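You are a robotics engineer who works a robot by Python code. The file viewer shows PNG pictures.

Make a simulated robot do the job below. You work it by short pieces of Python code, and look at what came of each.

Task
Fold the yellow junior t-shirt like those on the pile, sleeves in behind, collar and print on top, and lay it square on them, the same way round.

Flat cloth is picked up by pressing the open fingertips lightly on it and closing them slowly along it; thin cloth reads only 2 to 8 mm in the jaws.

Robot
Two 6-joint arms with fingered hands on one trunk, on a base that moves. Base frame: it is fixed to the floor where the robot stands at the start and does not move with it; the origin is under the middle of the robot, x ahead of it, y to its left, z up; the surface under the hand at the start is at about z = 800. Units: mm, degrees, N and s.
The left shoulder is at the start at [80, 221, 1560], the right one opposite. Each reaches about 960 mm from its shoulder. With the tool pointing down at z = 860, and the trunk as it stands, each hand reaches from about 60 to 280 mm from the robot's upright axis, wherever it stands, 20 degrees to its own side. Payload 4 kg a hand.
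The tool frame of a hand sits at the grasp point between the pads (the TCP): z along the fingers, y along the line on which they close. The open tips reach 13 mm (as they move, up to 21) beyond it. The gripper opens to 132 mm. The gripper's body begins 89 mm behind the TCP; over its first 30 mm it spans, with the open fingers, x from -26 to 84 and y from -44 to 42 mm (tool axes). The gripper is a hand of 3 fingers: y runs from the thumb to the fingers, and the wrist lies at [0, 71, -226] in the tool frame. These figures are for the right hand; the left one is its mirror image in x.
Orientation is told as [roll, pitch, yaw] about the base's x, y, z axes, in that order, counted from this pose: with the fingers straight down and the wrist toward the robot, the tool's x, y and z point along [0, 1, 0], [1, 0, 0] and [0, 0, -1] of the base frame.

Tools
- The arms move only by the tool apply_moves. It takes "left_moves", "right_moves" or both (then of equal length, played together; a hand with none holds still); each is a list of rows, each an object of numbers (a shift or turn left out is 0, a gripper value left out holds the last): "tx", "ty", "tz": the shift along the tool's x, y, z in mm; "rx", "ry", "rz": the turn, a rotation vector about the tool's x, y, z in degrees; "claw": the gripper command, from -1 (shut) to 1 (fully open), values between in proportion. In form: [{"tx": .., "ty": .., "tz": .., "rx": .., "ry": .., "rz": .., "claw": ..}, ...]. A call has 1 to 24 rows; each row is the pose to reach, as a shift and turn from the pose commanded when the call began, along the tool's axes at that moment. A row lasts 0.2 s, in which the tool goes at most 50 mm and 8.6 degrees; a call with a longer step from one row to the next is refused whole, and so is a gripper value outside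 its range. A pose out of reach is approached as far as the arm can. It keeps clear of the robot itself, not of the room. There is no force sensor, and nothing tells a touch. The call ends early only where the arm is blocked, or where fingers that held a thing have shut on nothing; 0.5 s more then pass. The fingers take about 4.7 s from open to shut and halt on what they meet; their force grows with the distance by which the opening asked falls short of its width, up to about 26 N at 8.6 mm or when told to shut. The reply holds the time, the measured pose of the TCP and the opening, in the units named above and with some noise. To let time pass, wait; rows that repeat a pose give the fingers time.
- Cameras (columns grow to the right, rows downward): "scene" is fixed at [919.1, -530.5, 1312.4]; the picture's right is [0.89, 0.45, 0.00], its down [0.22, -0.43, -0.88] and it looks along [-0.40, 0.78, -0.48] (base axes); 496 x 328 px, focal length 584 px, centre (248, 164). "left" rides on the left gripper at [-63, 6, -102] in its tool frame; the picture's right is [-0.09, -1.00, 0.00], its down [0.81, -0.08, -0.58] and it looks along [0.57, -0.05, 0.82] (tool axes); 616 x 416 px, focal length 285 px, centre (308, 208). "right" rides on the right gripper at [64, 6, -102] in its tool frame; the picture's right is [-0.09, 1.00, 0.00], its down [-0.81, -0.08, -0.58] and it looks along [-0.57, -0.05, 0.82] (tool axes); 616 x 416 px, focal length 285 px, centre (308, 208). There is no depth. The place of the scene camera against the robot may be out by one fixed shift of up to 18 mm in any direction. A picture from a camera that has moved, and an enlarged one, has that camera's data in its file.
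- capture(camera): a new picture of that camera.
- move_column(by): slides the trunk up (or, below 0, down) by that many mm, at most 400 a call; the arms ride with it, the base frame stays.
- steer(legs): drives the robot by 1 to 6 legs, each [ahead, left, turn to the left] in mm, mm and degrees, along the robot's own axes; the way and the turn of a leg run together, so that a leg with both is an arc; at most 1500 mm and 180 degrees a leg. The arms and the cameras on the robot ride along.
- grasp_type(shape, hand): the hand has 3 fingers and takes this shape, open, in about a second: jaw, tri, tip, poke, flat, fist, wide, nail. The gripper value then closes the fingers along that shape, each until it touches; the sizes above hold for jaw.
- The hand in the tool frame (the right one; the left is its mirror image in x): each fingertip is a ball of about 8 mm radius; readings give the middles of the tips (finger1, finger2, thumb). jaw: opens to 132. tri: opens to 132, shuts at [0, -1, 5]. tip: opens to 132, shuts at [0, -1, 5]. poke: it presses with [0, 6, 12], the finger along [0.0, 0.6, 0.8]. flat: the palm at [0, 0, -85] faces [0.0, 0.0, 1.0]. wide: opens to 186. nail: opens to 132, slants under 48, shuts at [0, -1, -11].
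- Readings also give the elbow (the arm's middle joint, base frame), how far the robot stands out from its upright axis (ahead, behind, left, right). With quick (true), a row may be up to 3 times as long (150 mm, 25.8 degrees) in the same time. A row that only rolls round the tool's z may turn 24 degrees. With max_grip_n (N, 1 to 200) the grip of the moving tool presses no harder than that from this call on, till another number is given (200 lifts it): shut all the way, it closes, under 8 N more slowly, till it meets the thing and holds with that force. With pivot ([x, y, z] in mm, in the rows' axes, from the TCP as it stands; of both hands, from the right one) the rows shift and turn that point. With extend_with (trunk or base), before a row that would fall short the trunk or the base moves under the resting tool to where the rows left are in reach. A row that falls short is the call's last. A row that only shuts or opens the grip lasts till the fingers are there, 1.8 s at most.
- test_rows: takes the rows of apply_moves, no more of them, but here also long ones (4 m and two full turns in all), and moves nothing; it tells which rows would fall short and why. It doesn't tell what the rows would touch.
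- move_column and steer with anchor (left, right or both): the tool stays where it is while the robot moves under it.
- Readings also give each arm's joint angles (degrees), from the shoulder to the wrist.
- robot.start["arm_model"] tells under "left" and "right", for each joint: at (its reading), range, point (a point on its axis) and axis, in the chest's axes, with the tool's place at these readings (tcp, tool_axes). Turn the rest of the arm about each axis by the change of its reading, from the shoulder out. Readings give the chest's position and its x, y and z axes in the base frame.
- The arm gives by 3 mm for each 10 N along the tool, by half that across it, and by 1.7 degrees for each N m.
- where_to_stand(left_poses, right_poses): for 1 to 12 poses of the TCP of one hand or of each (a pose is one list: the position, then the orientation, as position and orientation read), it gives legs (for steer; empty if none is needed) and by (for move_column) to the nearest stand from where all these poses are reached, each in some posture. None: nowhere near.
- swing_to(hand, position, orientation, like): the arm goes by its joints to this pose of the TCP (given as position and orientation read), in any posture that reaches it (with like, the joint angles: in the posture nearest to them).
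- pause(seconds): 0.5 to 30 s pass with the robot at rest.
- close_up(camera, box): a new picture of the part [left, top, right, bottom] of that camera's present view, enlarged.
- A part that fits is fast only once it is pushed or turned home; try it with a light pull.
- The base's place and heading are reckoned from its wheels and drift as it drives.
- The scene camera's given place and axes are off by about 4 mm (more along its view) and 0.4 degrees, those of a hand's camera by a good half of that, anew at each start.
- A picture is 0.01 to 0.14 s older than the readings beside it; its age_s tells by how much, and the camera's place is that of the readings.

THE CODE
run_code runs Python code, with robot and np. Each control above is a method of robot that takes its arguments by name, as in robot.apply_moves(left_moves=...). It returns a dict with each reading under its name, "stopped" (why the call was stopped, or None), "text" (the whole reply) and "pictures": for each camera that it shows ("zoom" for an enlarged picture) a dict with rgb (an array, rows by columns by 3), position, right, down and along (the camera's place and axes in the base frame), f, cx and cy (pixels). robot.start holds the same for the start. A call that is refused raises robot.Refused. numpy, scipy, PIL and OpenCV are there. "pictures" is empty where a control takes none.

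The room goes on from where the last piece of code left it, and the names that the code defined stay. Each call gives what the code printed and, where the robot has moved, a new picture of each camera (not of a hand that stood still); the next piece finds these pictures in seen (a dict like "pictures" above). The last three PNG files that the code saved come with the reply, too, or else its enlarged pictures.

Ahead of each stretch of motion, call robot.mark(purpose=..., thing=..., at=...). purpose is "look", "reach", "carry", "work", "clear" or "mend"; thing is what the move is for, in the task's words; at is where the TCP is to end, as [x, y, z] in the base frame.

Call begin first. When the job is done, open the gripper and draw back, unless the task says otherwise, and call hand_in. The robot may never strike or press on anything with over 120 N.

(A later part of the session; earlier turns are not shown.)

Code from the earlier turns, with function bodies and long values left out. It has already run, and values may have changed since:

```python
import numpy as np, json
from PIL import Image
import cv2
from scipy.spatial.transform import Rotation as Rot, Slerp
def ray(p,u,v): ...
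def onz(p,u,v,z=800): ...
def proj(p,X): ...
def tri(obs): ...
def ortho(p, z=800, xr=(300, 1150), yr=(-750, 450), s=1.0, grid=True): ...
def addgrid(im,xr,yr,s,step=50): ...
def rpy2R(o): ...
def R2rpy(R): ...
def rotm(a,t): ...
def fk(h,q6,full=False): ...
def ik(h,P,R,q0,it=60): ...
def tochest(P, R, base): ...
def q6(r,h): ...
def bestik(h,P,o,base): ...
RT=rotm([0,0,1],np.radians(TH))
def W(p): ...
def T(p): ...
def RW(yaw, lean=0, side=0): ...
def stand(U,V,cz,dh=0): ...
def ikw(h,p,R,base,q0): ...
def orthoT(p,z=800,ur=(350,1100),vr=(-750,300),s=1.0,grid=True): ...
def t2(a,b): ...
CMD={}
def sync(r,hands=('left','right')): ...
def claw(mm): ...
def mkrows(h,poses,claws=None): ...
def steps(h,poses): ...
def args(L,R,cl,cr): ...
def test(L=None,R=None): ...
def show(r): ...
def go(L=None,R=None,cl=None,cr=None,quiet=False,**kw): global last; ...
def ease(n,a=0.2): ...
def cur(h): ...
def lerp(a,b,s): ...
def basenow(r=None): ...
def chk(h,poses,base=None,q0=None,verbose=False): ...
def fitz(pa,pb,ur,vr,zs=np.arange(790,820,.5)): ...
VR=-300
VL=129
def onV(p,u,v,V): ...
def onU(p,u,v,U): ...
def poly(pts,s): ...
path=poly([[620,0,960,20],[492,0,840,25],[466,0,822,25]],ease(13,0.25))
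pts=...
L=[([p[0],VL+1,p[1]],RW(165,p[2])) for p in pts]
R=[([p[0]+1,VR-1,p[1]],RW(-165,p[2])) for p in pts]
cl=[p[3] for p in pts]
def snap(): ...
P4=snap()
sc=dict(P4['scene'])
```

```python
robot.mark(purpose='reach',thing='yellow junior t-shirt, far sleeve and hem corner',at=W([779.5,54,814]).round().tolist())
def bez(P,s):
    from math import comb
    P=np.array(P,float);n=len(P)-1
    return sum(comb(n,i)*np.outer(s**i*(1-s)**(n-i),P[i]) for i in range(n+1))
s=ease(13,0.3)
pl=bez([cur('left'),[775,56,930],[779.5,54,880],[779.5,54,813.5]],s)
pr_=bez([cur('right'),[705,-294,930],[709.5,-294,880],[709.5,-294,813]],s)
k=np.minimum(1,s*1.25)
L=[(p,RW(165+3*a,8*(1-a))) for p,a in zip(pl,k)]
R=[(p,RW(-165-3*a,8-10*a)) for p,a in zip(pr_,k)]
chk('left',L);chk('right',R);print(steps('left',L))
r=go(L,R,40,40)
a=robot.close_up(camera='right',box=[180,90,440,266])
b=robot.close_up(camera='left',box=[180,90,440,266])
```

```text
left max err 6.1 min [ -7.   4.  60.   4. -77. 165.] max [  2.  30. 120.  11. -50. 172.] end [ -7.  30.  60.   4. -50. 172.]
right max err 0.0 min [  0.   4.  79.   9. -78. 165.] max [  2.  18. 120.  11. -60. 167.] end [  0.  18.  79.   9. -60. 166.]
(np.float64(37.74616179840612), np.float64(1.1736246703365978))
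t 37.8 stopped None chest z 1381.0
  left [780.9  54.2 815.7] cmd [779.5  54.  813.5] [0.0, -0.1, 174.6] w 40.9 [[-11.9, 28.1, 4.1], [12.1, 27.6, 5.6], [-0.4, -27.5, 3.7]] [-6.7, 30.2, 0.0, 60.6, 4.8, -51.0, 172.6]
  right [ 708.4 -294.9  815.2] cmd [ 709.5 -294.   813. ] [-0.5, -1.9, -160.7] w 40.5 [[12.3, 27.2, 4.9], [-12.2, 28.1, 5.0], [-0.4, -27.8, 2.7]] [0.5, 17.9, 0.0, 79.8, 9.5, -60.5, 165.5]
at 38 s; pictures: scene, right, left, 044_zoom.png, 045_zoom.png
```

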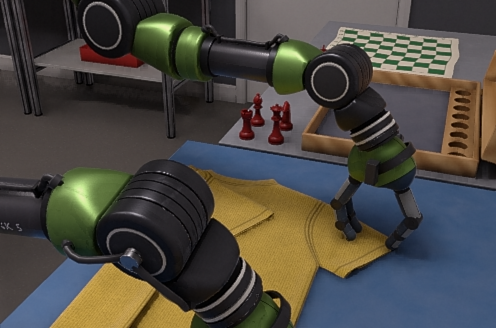

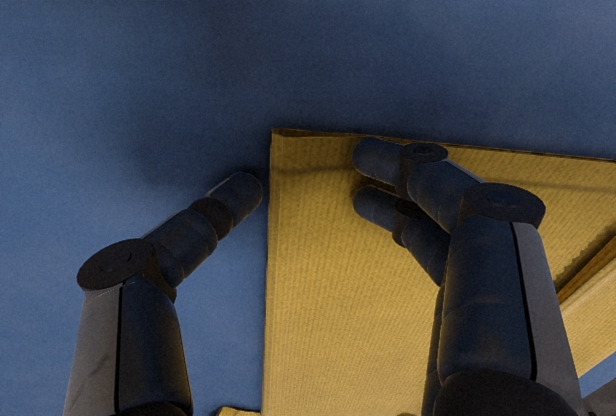

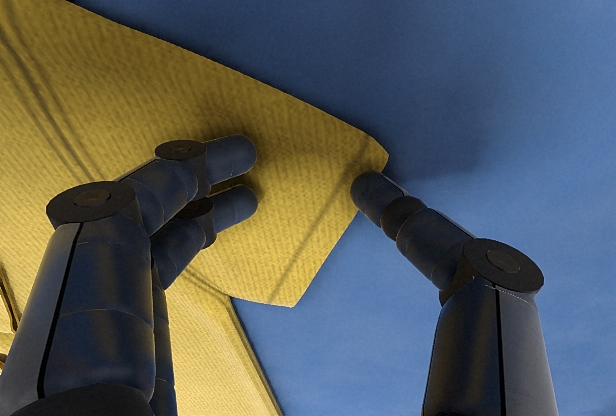

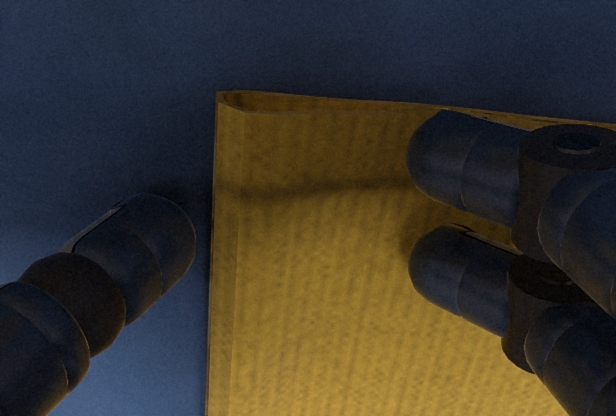

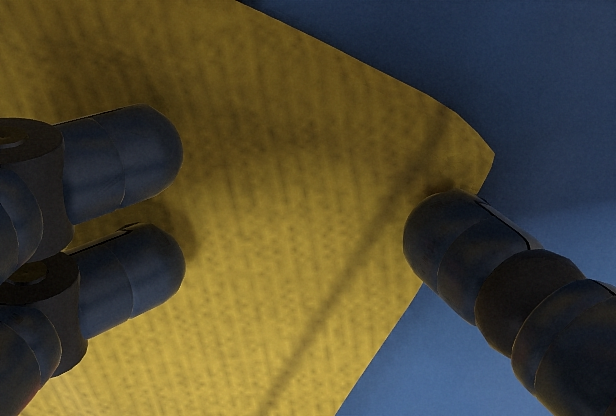

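```python
robot.mark(purpose='work',thing='yellow junior t-shirt, pinch sleeve and hem corner',at=W([760,58,813]).round().tolist())
n=9;ks=(np.arange(n)+1)/n
def sweep(h,d,dz):
    y=T(CMD[h][1][:,1]);y[2]=0;y/=np.linalg.norm(y)
    return [cur(h)+y*d*k+[0,0,dz*k] for k in ks]
L=[(p,RW(168-3*k)) for p,k in zip(sweep('left',18,-1),ks)]
R=[(p,CMD['right'][1]) for p in sweep('right',18,-1)]
cl=list(40*(1-ks))
chk('left',L)
r=go(L+[L[-1]]*2,R+[R[-1]]*2,cl+[0,0],cl+[0,0])
a=robot.close_up(camera='right',box=[200,100,420,249])
b=robot.close_up(camera='left',box=[200,100,420,249])
```

```text
left max err 2.5 min [ -7.  26.  61.   5. -53. 169.] max [ -6.  29.  65.   7. -51. 172.] end [ -6.  26.  65.   7. -53. 169.]
t 40.1 stopped None chest z 1380.9
  left [762.3  56.6 813.2] cmd [761.9  57.7 812.5] [0.0, -0.2, 172.3] w 9.8 [[-11.9, 6.4, 3.2], [12.3, 6.2, 1.3], [0.6, -6.2, 0.6]] [-6.4, 26.6, 0.0, 66.0, 6.6, -53.2, 169.6]
  right [ 691.  -298.6  813.5] cmd [ 691.9 -297.7  812. ] [-0.5, -2.0, -160.7] w 10.9 [[12.1, 7.8, 3.3], [-12.5, 9.7, 2.6], [0.3, -5.4, -0.1]] [0.9, 15.1, 0.0, 83.6, 9.7, -61.7, 165.2]
at 40 s; pictures: scene, right, left, 048_zoom.png, 049_zoom.png
```

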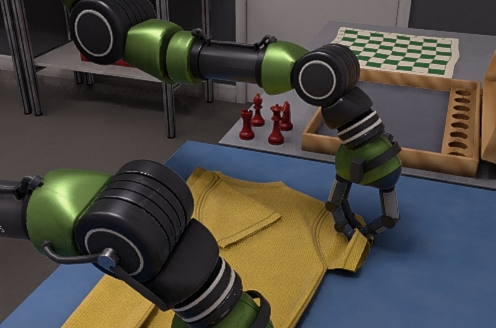

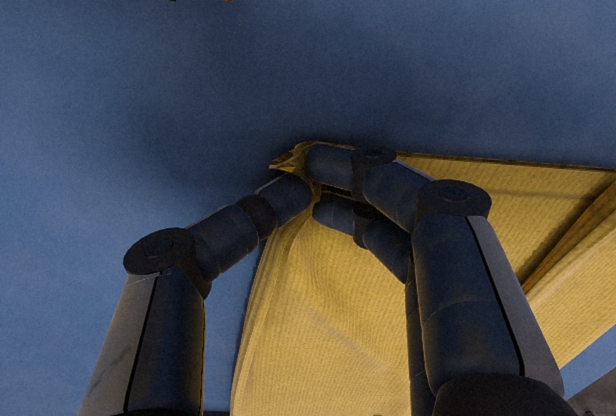

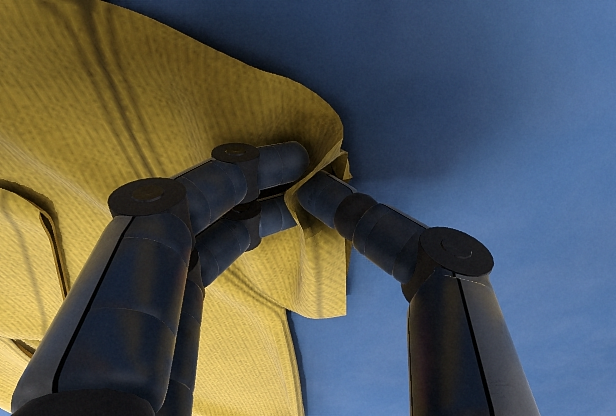

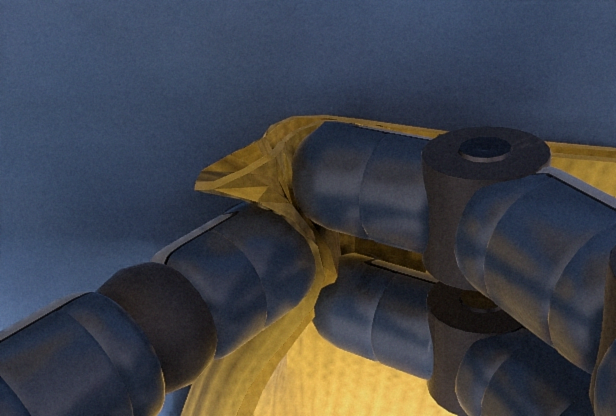

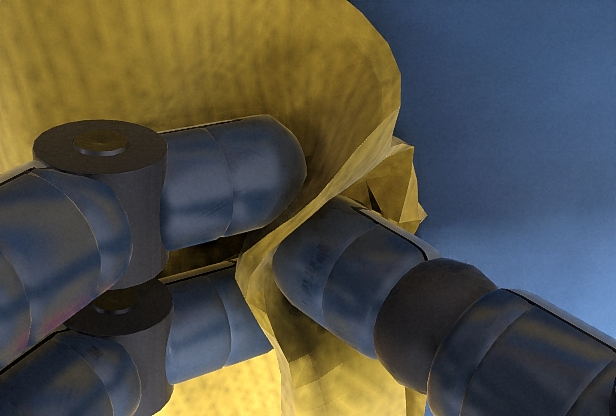

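```python
robot.mark(purpose='work',thing='yellow junior t-shirt, fold the second side over',at=W([535,57,836]).round().tolist())
s=ease(15,0.25)
pl=bez([cur('left'),[750,57,915],[610,57,945],[565,57,872]],s)
pr_=bez([cur('right'),[686,-298,848],[648,-298,866],[626,-298,848]],s)
L=[(p,RW(165-3*a,25*a)) for p,a in zip(pl,s)]
R=[(p,RW(-168,-2+27*a)) for p,a in zip(pr_,s)]
chk('left',L);chk('right',R);print(steps('left',L))
r=go(L,R)
P5=snap()
sc=dict(P5['scene']);sc['position']=sc['position']+W([-1.5,-19,0])
Image.fromarray(np.hstack([orthoT(P5['left'],808,(400,760),(-380,220),1.2),orthoT(P5['right'],808,(400,760),(-380,220),1.2)])).save('b.png')
Image.fromarray(orthoT(sc,808,(400,760),(-250,220),2)).save('c.png')
```

```text
left max err 0.0 min [-12. -18.  67.   1. -62. 169.] max [ -6.  26. 121.   7. -38. 171.] end [-12. -18. 120.   1. -38. 171.]
right max err 0.0 min [  0. -10.  83.   9. -61. 158.] max [  1.  15. 109.  15. -36. 166.] end [  1. -10. 109.  15. -36. 158.]
(np.float64(23.871680179925118), np.float64(2.238163041771032))
t 44.3 stopped None chest z 1380.9
  left [565.2  56.2 871.6] cmd [565.  57. 872.] [-8.0, 23.7, 167.5] w 9.1 [[-11.9, 6.4, 3.2], [12.3, 6.2, 1.3], [0.6, -6.2, 0.6]] [-12.6, -17.8, 0.0, 120.1, 0.1, -38.1, 171.7]
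  right [ 624.5 -298.7  848.7] cmd [ 626. -298.  848.] [5.4, 24.4, -159.6] w 9.9 [[12.1, 7.8, 3.3], [-11.9, 6.6, 3.2], [-0.2, -5.3, 0.3]] [1.5, -9.9, 0.0, 109.5, 15.9, -36.4, 157.2]
at 45 s; pictures: scene, right, left, b.png, c.png
```

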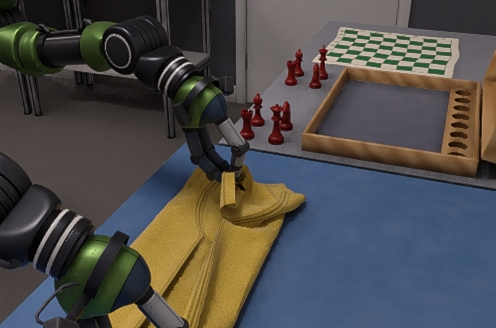

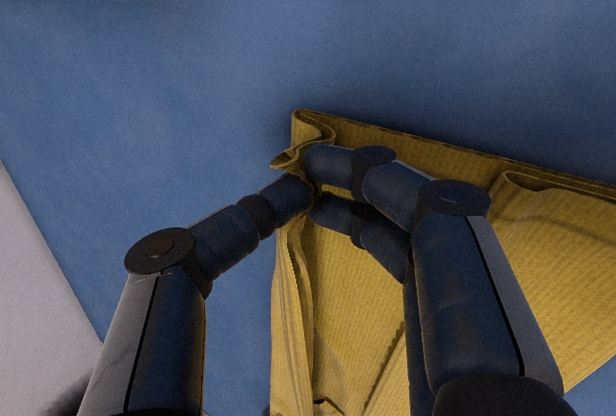

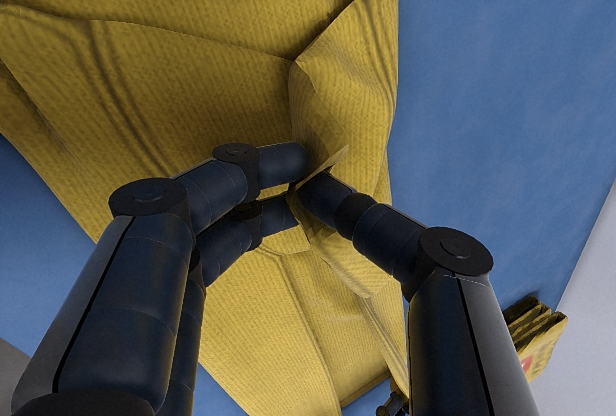

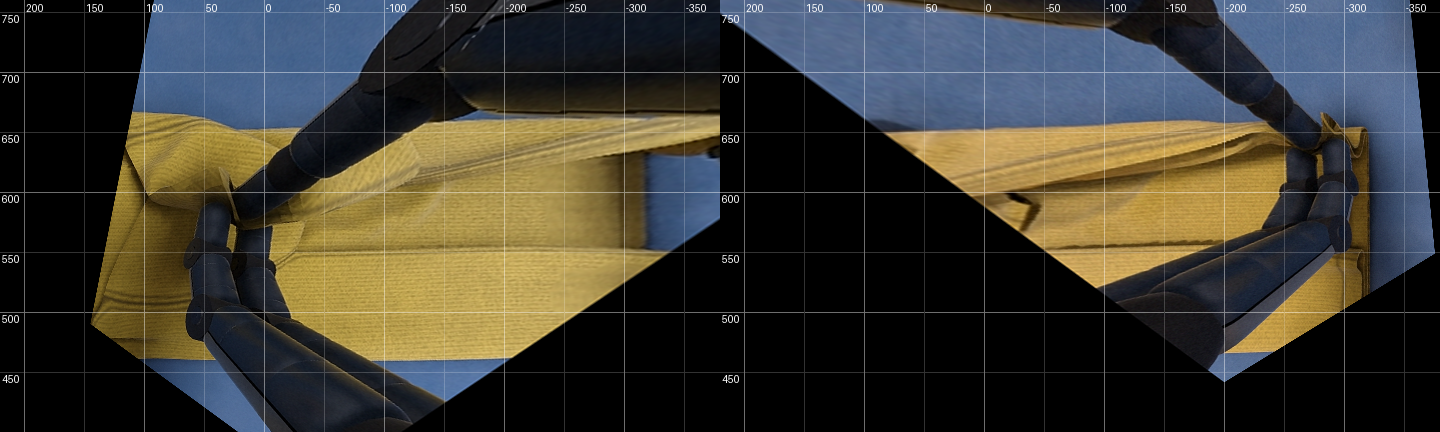

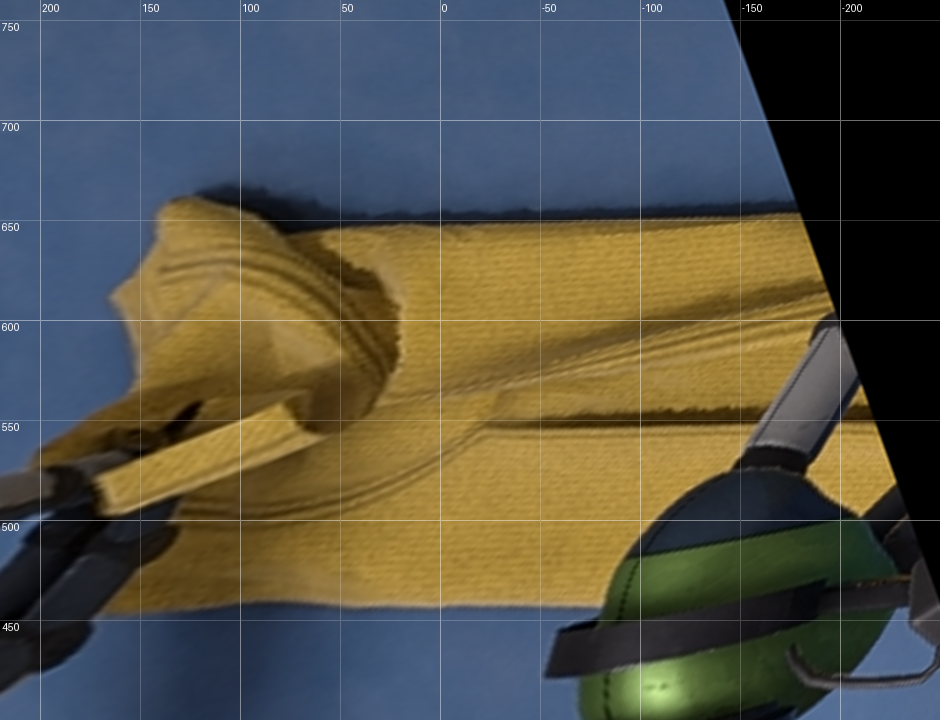

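```python
a=robot.close_up(camera='scene',box=[160,140,320,246])
b=robot.close_up(camera='left',box=[220,100,460,330])
c=robot.close_up(camera='right',box=[200,90,420,330])
```

```text
at 47 s; pictures: 056_zoom.png, 057_zoom.png, 058_zoom.png
```

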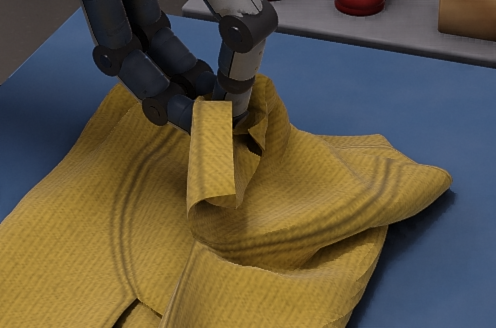

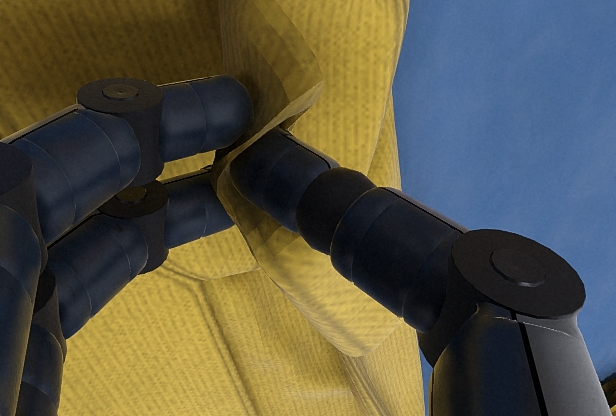

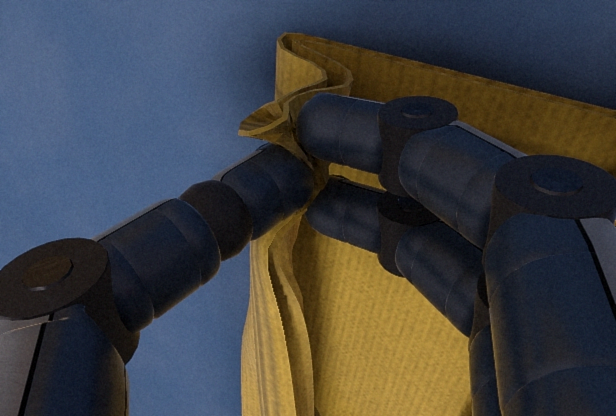

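```python
s=ease(7,0.35)
pl=bez([cur('left'),[542,57,860],[532,57,838]],s)
pr_=bez([cur('right'),[624,-298,842],[622,-298,835]],s)
L=[(p,RW(162-5*a,25+7*a)) for p,a in zip(pl,s)]
R=[(p,RW(-168,25+7*a)) for p,a in zip(pr_,s)]
chk('left',L);chk('right',R)
r=go(L,R)
a=robot.close_up(camera='scene',box=[150,140,330,260])
```

```text
left max err 0.0 min [-14. -26. 117.   1. -37. 162.] max [-12. -19. 120.   5. -21. 171.] end [-14. -26. 117.   5. -21. 162.]
right max err 0.0 min [  1. -14. 107.  15. -35. 150.] max [  1. -10. 109.  22. -24. 158.] end [  1. -14. 107.  22. -24. 150.]
t 51.1 stopped None chest z 1380.9
  left [531.7  56.  838.3] cmd [532.  57. 838.] [-13.6, 28.9, 160.7] w 9.0 [[-11.9, 6.4, 3.2], [12.3, 6.2, 1.3], [0.6, -6.2, 0.6]] [-14.3, -25.9, 0.0, 117.1, 2.6, -21.1, 164.6]
  right [ 619.9 -298.9  835.8] cmd [ 622. -298.  835.] [7.6, 31.4, -158.5] w 9.9 [[12.1, 7.8, 3.3], [-11.9, 6.6, 3.2], [0.8, -6.1, 0.4]] [1.6, -13.8, 0.0, 107.2, 24.0, -23.8, 147.9]
at 51 s; pictures: scene, right, left, 060_zoom.png
```

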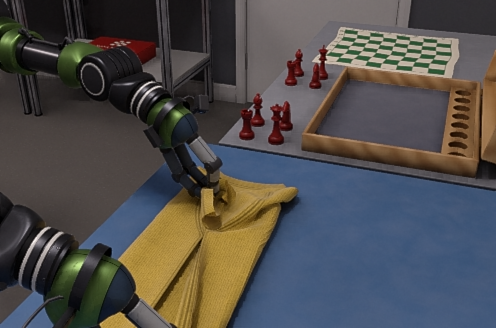

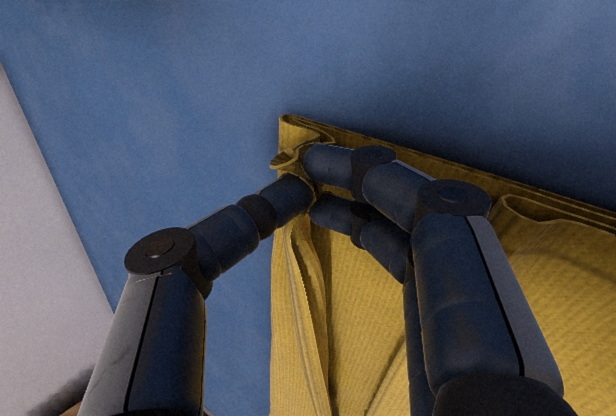

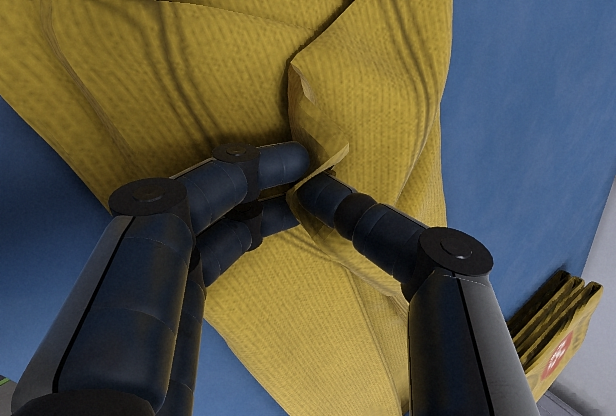

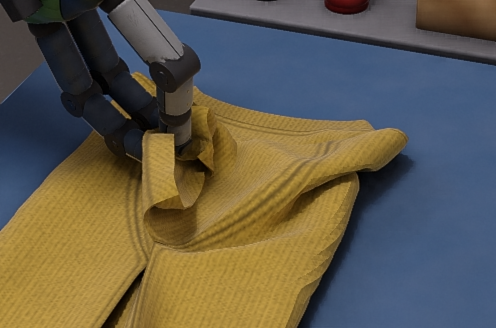

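```python
s=ease(6,0.35)
pl=bez([cur('left'),[526,68,846],[516,78,838]],s)
L=[(p,RW(157+3*a,32)) for p,a in zip(pl,s)]
chk('left',L)
r=go(L,None)
a=robot.close_up(camera='scene',box=[150,140,330,260])
```

```text
left max err 0.0 min [-13. -29. 117.   5. -21. 157.] max [-10. -26. 119.  11. -19. 162.] end [-10. -29. 119.  11. -19. 157.]
t 55.1 stopped None chest z 1380.9
  left [515.7  77.1 838.8] cmd [516.  78. 838.] [-12.0, 30.0, 163.7] w 9.0 [[-11.9, 6.4, 3.2], [12.3, 6.2, 1.3], [0.6, -6.2, 0.6]] [-10.2, -29.2, 0.0, 118.8, 9.7, -19.0, 158.7]
  right [ 619.6 -298.6  835.9] cmd [ 622. -298.  835.] [7.6, 31.4, -158.5] w 9.9 [[12.1, 7.8, 3.3], [-11.9, 6.6, 3.2], [0.8, -6.1, 0.4]] [1.5, -13.8, 0.0, 107.3, 24.0, -23.8, 147.9]
at 55 s; pictures: scene, left, 063_zoom.png
```

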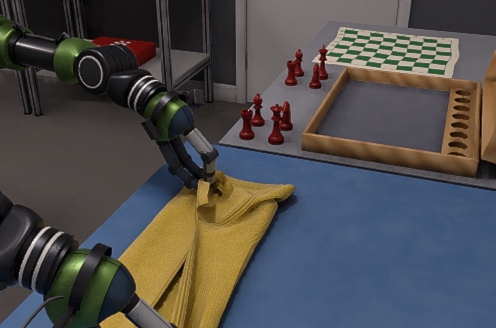

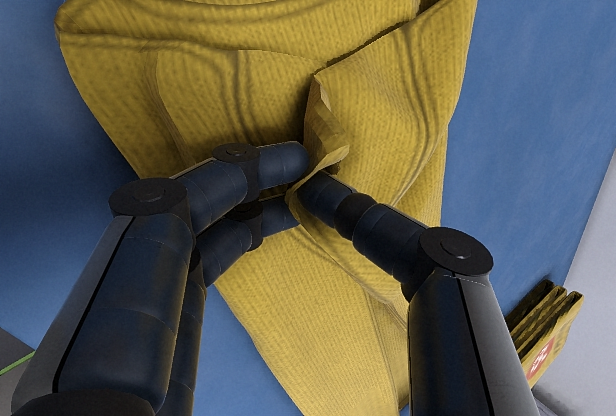

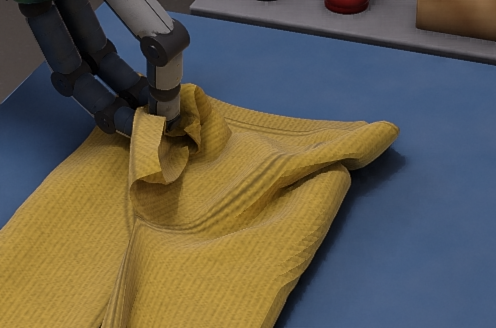

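```python
robot.mark(purpose='clear',thing='yellow junior t-shirt',at=W([520,100,960]).round().tolist())
# dU, dz, lean, opening
pts=[(-2,0,29,8),(-5,0,25,16),(-8,0,21,24),(-12,0,17,31),(-17,0,14,37),(-24,1,11,40),(-33,3,10,42),(-42,8,10,44),(-48,20,10,46),(-50,40,10,48),(-48,65,9,50),(-42,90,8,50),(-35,110,7,50),(-30,122,6,50),(-28,126,6,50)]
l0=cur('left');r0=cur('right')
L=[(l0+[p[0],max(0,p[1])*0.25,p[1]+2],RW(160-max(0,p[1])*0.08,p[2])) for p in pts]
R=[(r0+[p[0],max(0,p[1])*0.25,p[1]],RW(-168+max(0,p[1])*0.06,p[2])) for p in pts]
cl=[p[3] for p in pts]
chk('left',L);chk('right',R)
r=go(L,R,cl,cl)
def views(z=808,ur=(400,760),vr=(-380,220)):
    P=snap();sc=dict(P['scene']);sc['position']=sc['position']+W([-1.5,-19,0])
    Image.fromarray(np.hstack([orthoT(P['left'],z,ur,vr,1.2),orthoT(P['right'],z,ur,vr,1.2)])).save('b.png')
    Image.fromarray(orthoT(sc,z,ur,(-250,220),2)).save('c.png');return P
P6=views()
```

```text
left max err 0.0 min [ -9. -29. 120.   9. -86. 153.] max [  3. -12. 140.  20. -24. 164.] end [  3. -12. 140.  20. -86. 153.]
right max err 0.0 min [ -3. -13. 108.  10. -81. 154.] max [  1.   2. 123.  19. -28. 165.] end [ -3.   2. 123.  11. -81. 165.]
t 58.7 stopped None chest z 1380.9
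  left [487.7 109.  966.6] cmd [488.  109.5 966. ] [-3.0, 5.0, 157.1] w 48.3 [[-11.9, 32.8, 4.7], [12.1, 32.9, 6.2], [-0.1, -33.1, 3.8]] [1.8, -12.1, 0.0, 139.8, 19.7, -86.5, 153.6]
  right [ 591.6 -266.7  961.6] cmd [ 594.  -266.5  961. ] [2.1, 5.6, -153.3] w 48.7 [[12.4, 32.9, 5.1], [-12.4, 31.9, 5.1], [-1.0, -34.0, 4.3]] [-2.6, 2.3, 0.0, 124.1, 10.7, -81.7, 165.0]
at 59 s; pictures: scene, right, left, b.png, c.png
```

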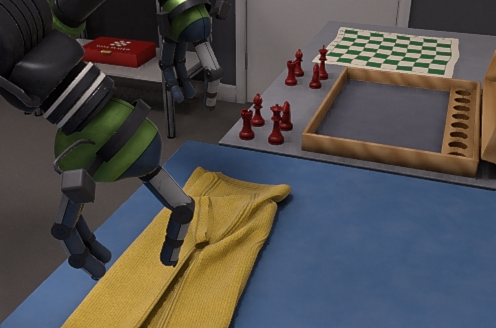

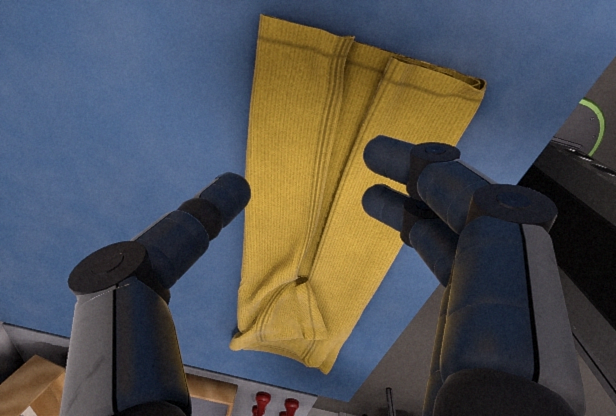

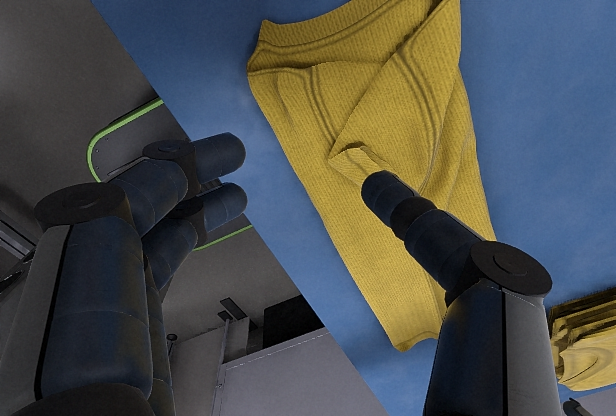

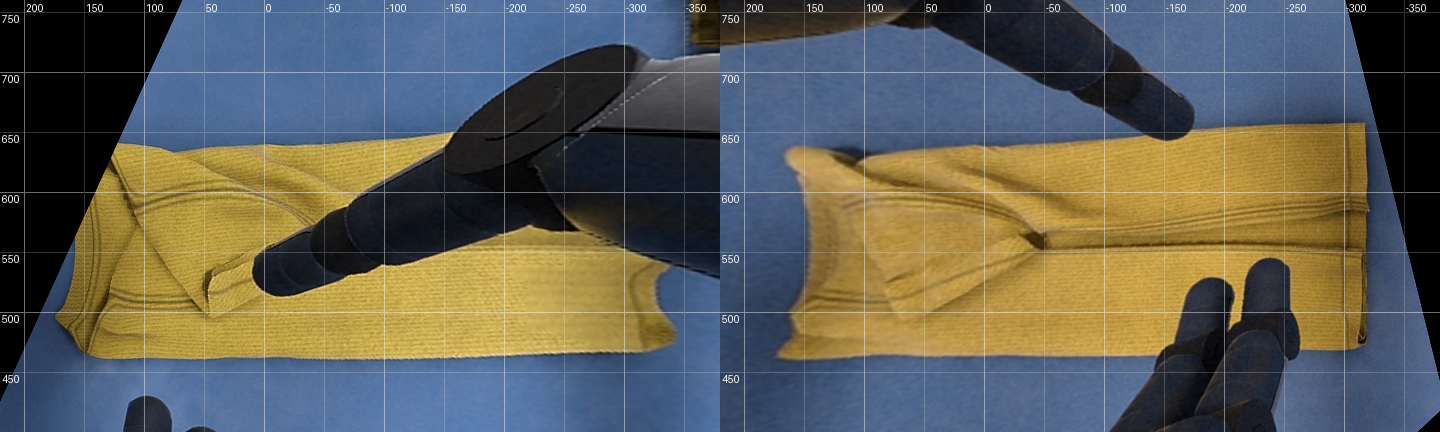

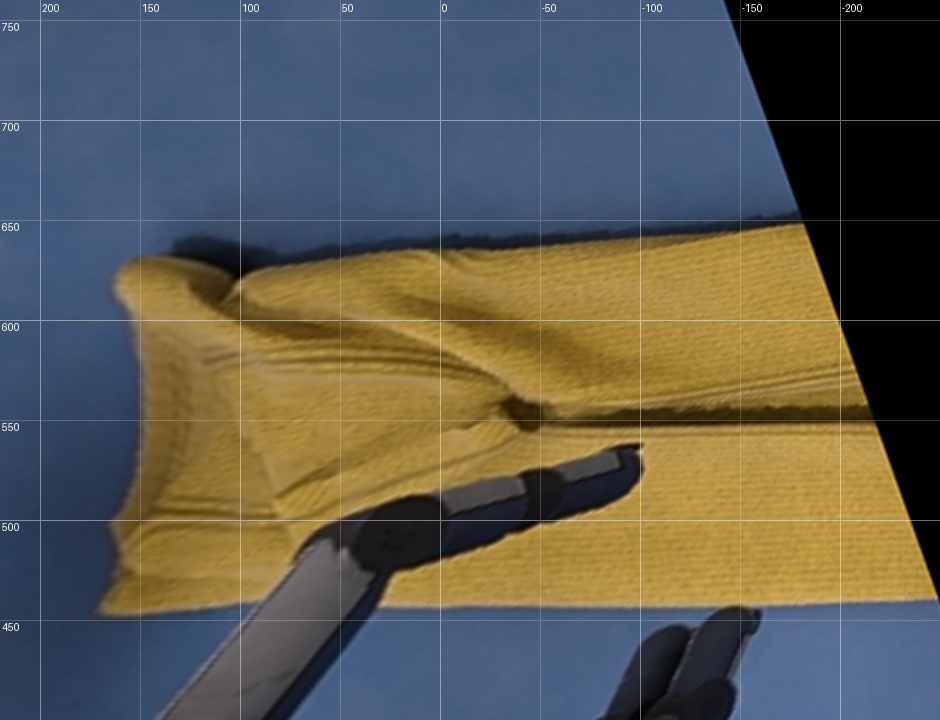

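```python
a=robot.close_up(camera='scene',box=[140,155,310,267])['pictures']['zoom']
b=robot.close_up(camera='left',box=[220,0,520,202])['pictures']['zoom']
c=robot.close_up(camera='right',box=[200,260,380,382])['pictures']['zoom']
Image.fromarray(np.hstack([a['rgb'],cv2.resize(c['rgb'],(486,328))])).save('a.png')
Image.fromarray(b['rgb']).resize((1232,832),Image.LANCZOS).save('b.png')
Image.fromarray(orthoT(b,812,(430,680),(-80,200),3.5)).save('c.png')
```

```text
at 59 s; pictures: a.png, b.png, c.png
```

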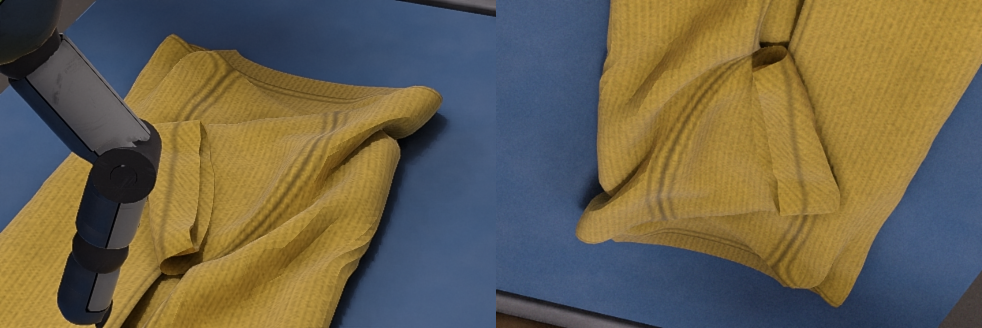

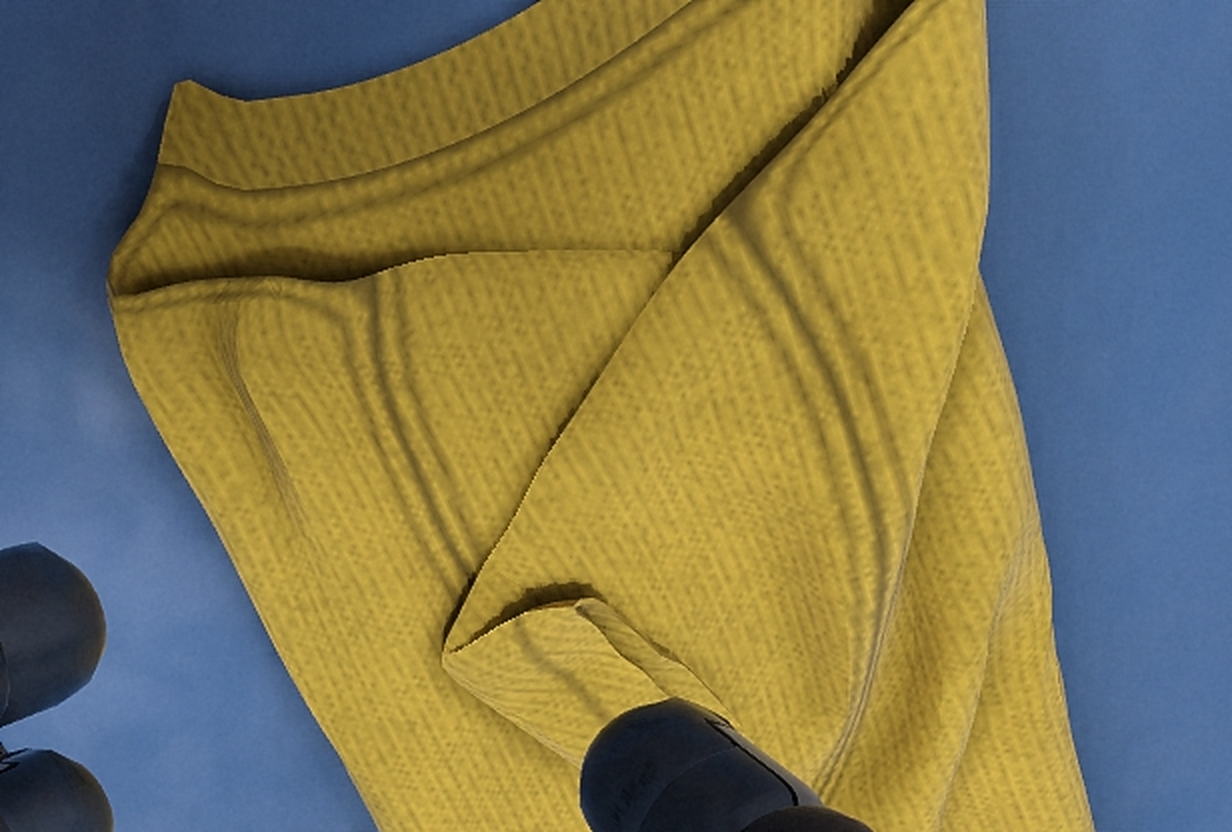

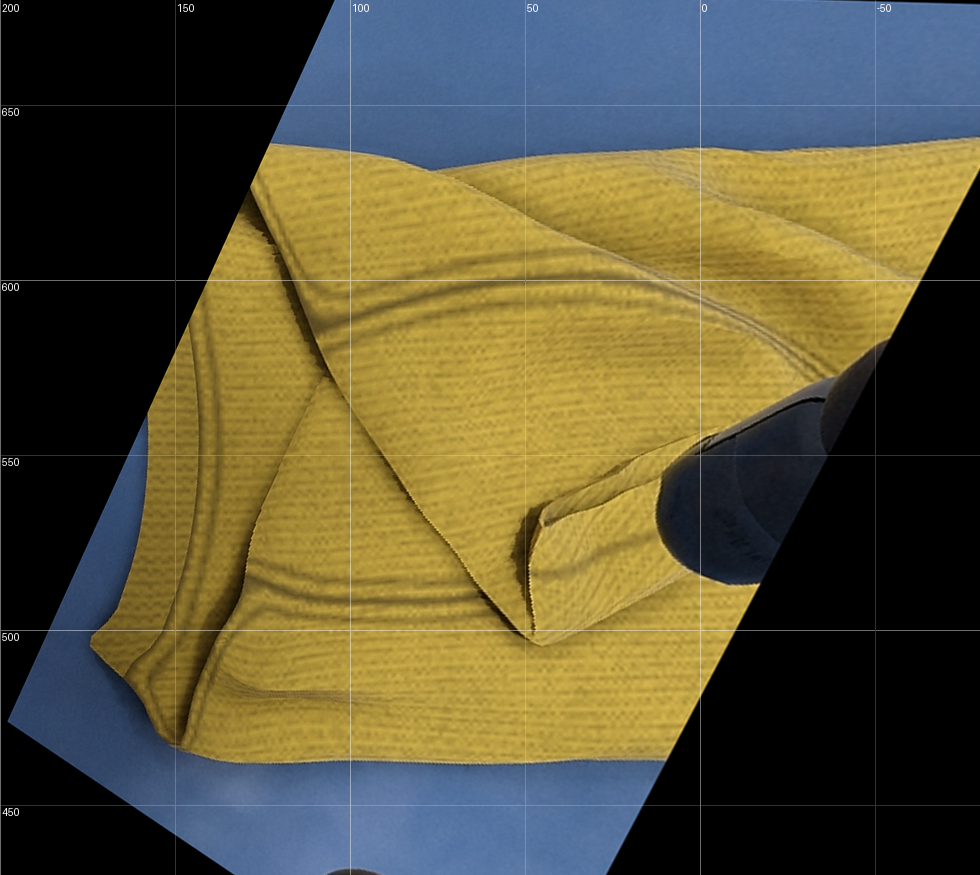

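```python
def span(f,t,z,lean):
    f=np.array(f,float);t=np.array(t,float);d=f-t;c=(f+t)/2
    return (np.r_[c,z],RW(np.degrees(np.arctan2(d[1],d[0])),lean)),np.linalg.norm(d)-16.5
for f,t in [((492,108),(633,78)),((507,108),(583,78))]:
    p,w=span(f,t,818,1.3);chk('left',[p]);print(w,R2rpy(RT.T@p[1]))
for f,t in [((516,-150),(634,-90)),((532,-150),(592,-90)),((510,-150),(636,-95)),((510,-165),(640,-115))]:
    p,w=span(f,t,817,-.7);chk('right',[p]);print(w,R2rpy(RT.T@p[1]))
```

```text
left max err 0.0 min [ -4.  -7. 109.   5. -62. 172.] max [ -4.  -7. 109.   5. -62. 172.] end [ -4.  -7. 109.   5. -62. 172.]
127.65616532080756 [ -0.27058436   1.27153298 167.98551902]
left max err 0.0 min [ -3.  -9. 111.  13. -63. 159.] max [ -3.  -9. 111.  13. -63. 159.] end [ -3.  -9. 111.  13. -63. 159.]
65.20679286326198 [ -0.47738737   1.2091878  158.4539864 ]
right max err 15.2 min [-23.   2. 100.   3. -63. 172.] max [-23.   2. 100.   3. -63. 172.] end [-23.   2. 100.   3. -63. 172.]
115.8782459469833 [  -0.31728522   -0.6239664  -153.04609339]
right max err 0.0 min [-21.   1. 101.  17. -66. 154.] max [-21.   1. 101.  17. -66. 154.] end [-21.   1. 101.  17. -66. 154.]
68.3528137423857 [  -0.49498706   -0.49496859 -134.99786192]
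right max err 31.0 min [-24.   2. 100.   0. -63. 172.] max [-24.   2. 100.   0. -63. 172.] end [-24.   2. 100.   0. -63. 172.]
120.98090776540573 [  -0.28005059   -0.64154107 -156.41678097]
right max err 33.1 min [-22.   1. 101.  -0. -63. 172.] max [-22.   1. 101.  -0. -63. 172.] end [-22.   1. 101.  -0. -63. 172.]
122.7838827718412 [  -0.25129625   -0.65333983 -158.9610562 ]
at 59 s; pictures: none, as the robot has not moved
```

```python
def slerp(Ra,Rb,s): return Slerp([0,1],Rot.from_matrix([Ra,Rb]))(np.clip(s,0,1)).as_matrix()
(pL,RL),wL=span((507,109),(584,76),818.5,1.5)
(pR,RR),wR=span((535,-160),(591,-88),817.3,-.5)
robot.mark(purpose='reach',thing='yellow junior t-shirt, the two folded-in sides',at=W(pL).round().tolist())
s=ease(13,0.3)
L=list(zip(bez([cur('left'),[pL[0],pL[1],930],[pL[0],pL[1],880],pL],s),slerp(CMD['left'][1],RL,s*1.25)))
R=list(zip(bez([cur('right'),[pR[0],pR[1]-10,940],[pR[0],pR[1],890],pR],s),slerp(CMD['right'][1],RR,s*1.25)))
chk('left',L);chk('right',R);print(steps('right',R),wL,wR)
r=go(L,R,wL,wR)
```

```text
left max err 0.0 min [ -2. -12. 111.  14. -86. 153.] max [  2.  -8. 139.  20. -64. 159.] end [ -2.  -9. 111.  15. -64. 157.]
right max err 0.0 min [-19.   2. 100.  10. -81. 145.] max [ -4.   3. 123.  22. -69. 166.] end [-19.   2. 100.  22. -69. 145.]
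(np.float64(29.609964029224443), np.float64(4.5590874670830335)) 67.273504164503 74.71403400793103
t 61.7 stopped None chest z 1380.9
  left [545.4  91.7 819.8] cmd [545.5  92.5 818.5] [-0.6, 1.4, 163.8] w 67.1 [[-12.1, 41.0, 4.2], [11.9, 41.7, 5.8], [0.0, -41.6, 4.2]] [-2.9, -8.6, 0.0, 111.6, 14.2, -63.9, 157.8]
  right [ 560.7 -124.4  818.8] cmd [ 563.  -124.   817.3] [-0.3, -0.4, -120.8] w 75.0 [[13.0, 45.6, 4.5], [-12.3, 45.3, 4.3], [-0.3, -46.6, 4.2]] [-18.9, 1.4, 0.0, 101.4, 22.2, -69.6, 145.2]
at 62 s; pictures: scene, right, left
```

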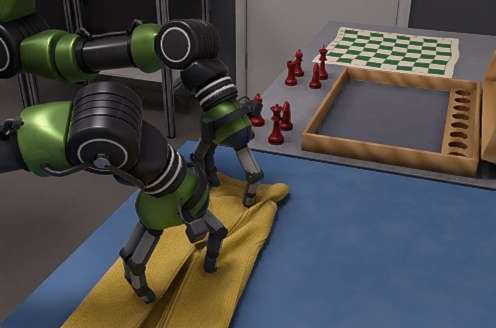

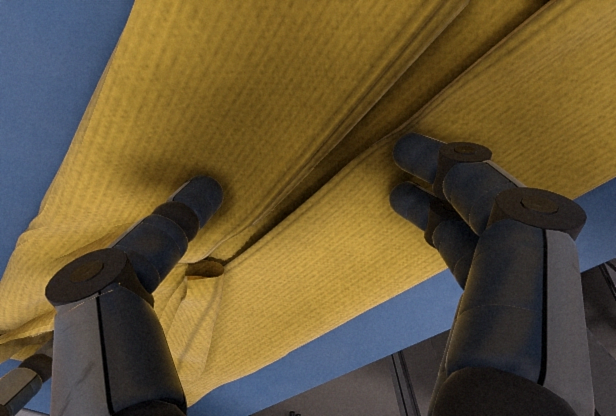

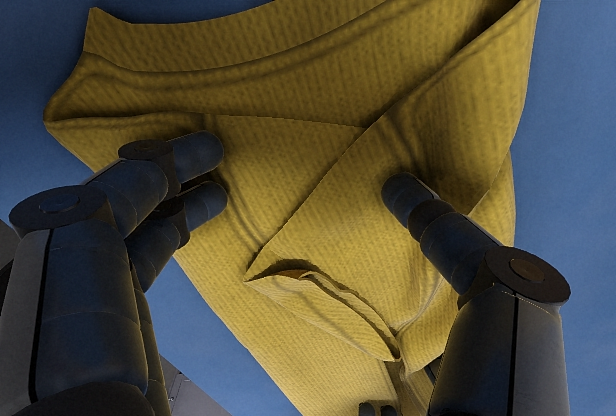

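```python
robot.mark(purpose='work',thing='yellow junior t-shirt, ease the side folds out to the width of the pile',at=W([563,92,818]).round().tolist())
n=14;ks=(np.arange(n)+1)/n
LL=[span(lerp((507,109),(494,109),k),lerp((584,76),(631,76),k),818.3,1.5-.5*k) for k in ks]
RRr=[span(lerp((535,-160),(522,-160),k),lerp((591,-88),(630,-88),k),817.2,-.5) for k in ks]
L=[a for a,_ in LL];R=[a for a,_ in RRr]
chk('left',L);chk('right',R)
r=go(L,R,[w for _,w in LL],[w for _,w in RRr])
P7=views()
```

```text
left max err 0.0 min [ -4.  -9. 109.   7. -63. 159.] max [ -3.  -6. 111.  14. -62. 170.] end [ -4.  -6. 109.   7. -62. 170.]
right max err 0.0 min [-22.   2. 100.   9. -68. 147.] max [-19.   2. 100.  21. -64. 167.] end [-22.   2. 100.   9. -64. 167.]
t 65.8 stopped None chest z 1380.9
  left [562.2  92.1 818.9] cmd [562.5  92.5 818.3] [-0.4, 0.7, 173.5] w 121.4 [[-12.4, 66.1, 5.7], [11.6, 66.7, 6.1], [-0.3, -68.0, 4.8]] [-4.8, -6.1, 0.0, 109.2, 6.0, -62.6, 170.3]
  right [ 574.1 -124.8  818. ] cmd [ 576.  -124.   817.2] [-0.4, -0.3, -139.2] w 114.0 [[11.7, 64.3, 6.4], [-12.1, 65.0, 5.7], [0.8, -66.2, 4.3]] [-21.1, 1.9, 0.0, 100.7, 9.3, -63.9, 166.2]
at 66 s; pictures: scene, right, left, b.png, c.png
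```

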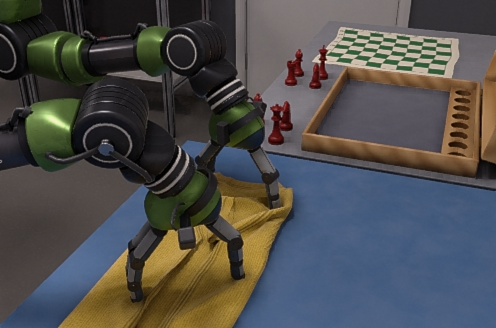

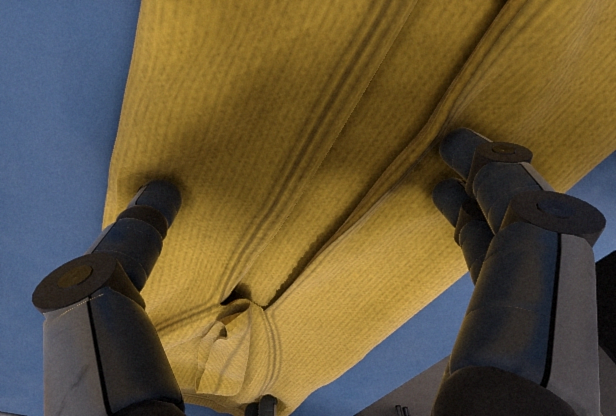

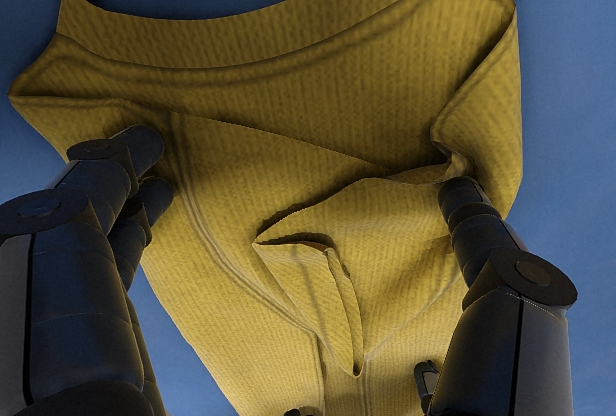

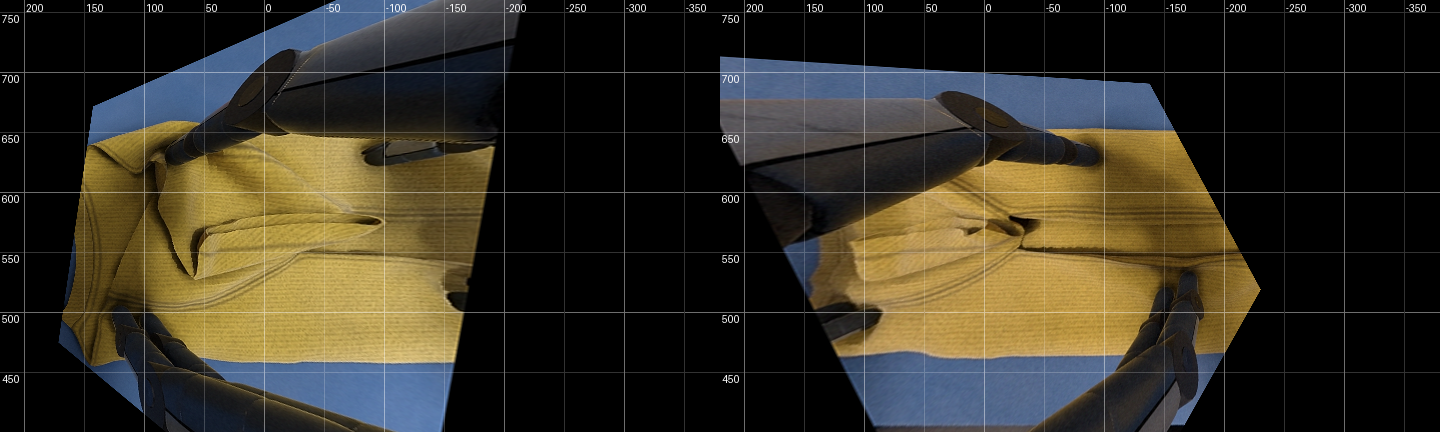

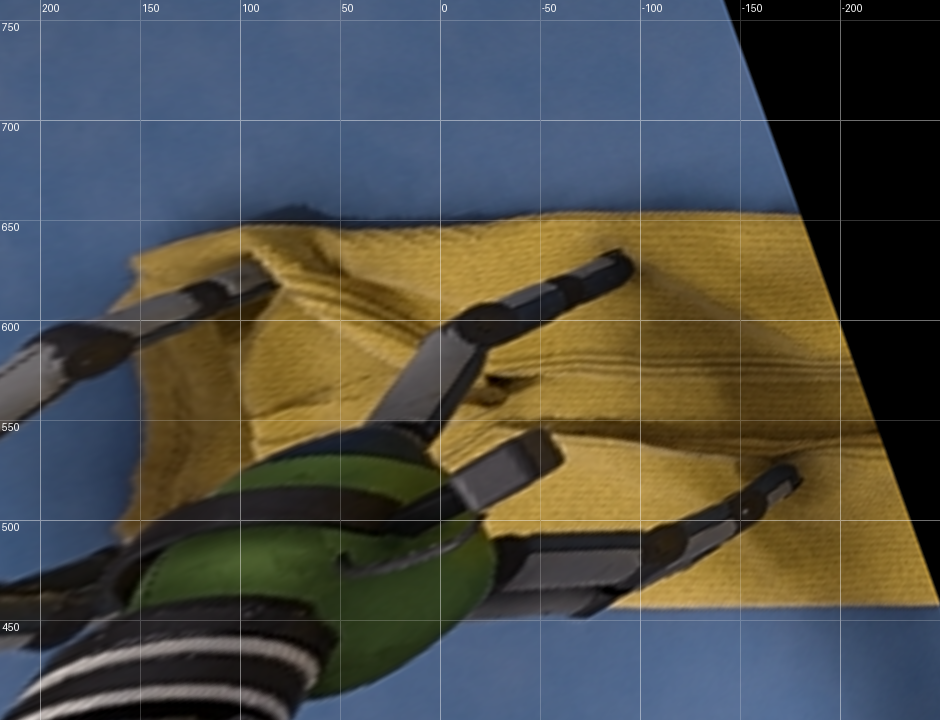

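```python
def feas(h,p,yaw,base,leans,q0):
    ok=[]
    for l in leans:
        q,e=ikw(h,p,RW(yaw,l),base,q0)
        if e<1 and q[2]>8: ok.append(l)
    return (ok[0],ok[-1]) if ok else None
leans=list(range(-10,91,10))
for bv,dh in ((-324,0),(-400,0),(-280,-12)):
  for cz in (1400,1460,1520):
    b=stand(71,bv,cz,dh);out=[]
    for U,z in ((700,1325),(715,1295),(830,1180),(950,1062),(850,970),(745,880)):
        out.append((feas('left',[U,-393,z],15,b,leans,[-15,40,60,20,-80,30]),feas('right',[U,-547,z],-163+(10 if bv==-400 else 0),b,leans,[0,40,60,15,-60,160])))
    print(bv,dh,cz,out)
```

```text
-324 0 1400 [((90, 90), (20, 90)), ((80, 90), (10, 90)), ((20, 90), (-10, 90)), ((60, 90), (10, 80)), ((40, 90), (-10, 80)), ((20, 90), (-10, 80))]
-324 0 1460 [((80, 90), (10, 90)), ((70, 90), (0, 90)), ((20, 90), (-10, 90)), ((70, 90), (10, 80)), ((40, 90), (-10, 80)), ((30, 90), (-10, 70))]
-324 0 1520 [((70, 90), (0, 90)), ((70, 90), (-10, 90)), ((30, 90), (-10, 90)), (None, (20, 70)), ((60, 80), (0, 70)), ((40, 80), (-10, 60))]
-400 0 1400 [((90, 90), (20, 90)), ((80, 90), (10, 90)), ((60, 90), (-10, 90)), ((50, 90), (10, 90)), ((30, 90), (-10, 80)), ((10, 90), (-10, 90))]
-400 0 1460 [((80, 90), (10, 90)), ((80, 90), (0, 90)), ((50, 90), (-10, 90)), ((60, 90), (20, 80)), ((40, 90), (0, 70)), ((20, 90), (-10, 60))]
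-400 0 1520 [((80, 90), (0, 90)), ((70, 90), (-10, 90)), ((40, 90), (-10, 90)), ((70, 90), (20, 70)), ((40, 90), (0, 70)), ((30, 90), (-10, 60))]
-280 -12 1400 [((90, 90), (10, 90)), ((80, 90), (0, 90)), ((60, 90), (-10, 90)), ((50, 90), (30, 80)), ((30, 90), (0, 80)), ((10, 90), (-10, 80))]
-280 -12 1460 [((80, 90), (0, 90)), ((80, 90), (-10, 90)), ((50, 90), (-10, 90)), ((50, 90), (30, 60)), ((30, 90), (10, 70)), ((20, 90), (-10, 70))]
-280 -12 1520 [((70, 90), (-10, 90)), ((70, 90), (-10, 90)), ((30, 90), (-10, 90)), ((60, 90), None), ((40, 90), (20, 60)), ((30, 90), (0, 60))]
at 66 s; pictures: none, as the robot has not moved
```

```python
def RH(yaw,tilt=0,lean=0):
    # yaw about vertical, tilt about the closing line (tool y), then lean forward (table frame)
    return RW(yaw,lean)@rotm([0,1,0],np.radians(tilt))
for n_,Rx in (('L',RH(105,10)),('R',RH(-100,10))): print(n_,'tool z',T(Rx[:,2]).round(2),'tool x',T(Rx[:,0]).round(2))
```

```text
L tool z [-0.17 -0.04 -0.98] tool x [-0.95 -0.25  0.17]
R tool z [ 0.17 -0.03 -0.98] tool x [ 0.97 -0.17  0.17]
at 66 s; pictures: none, as the robot has not moved
```

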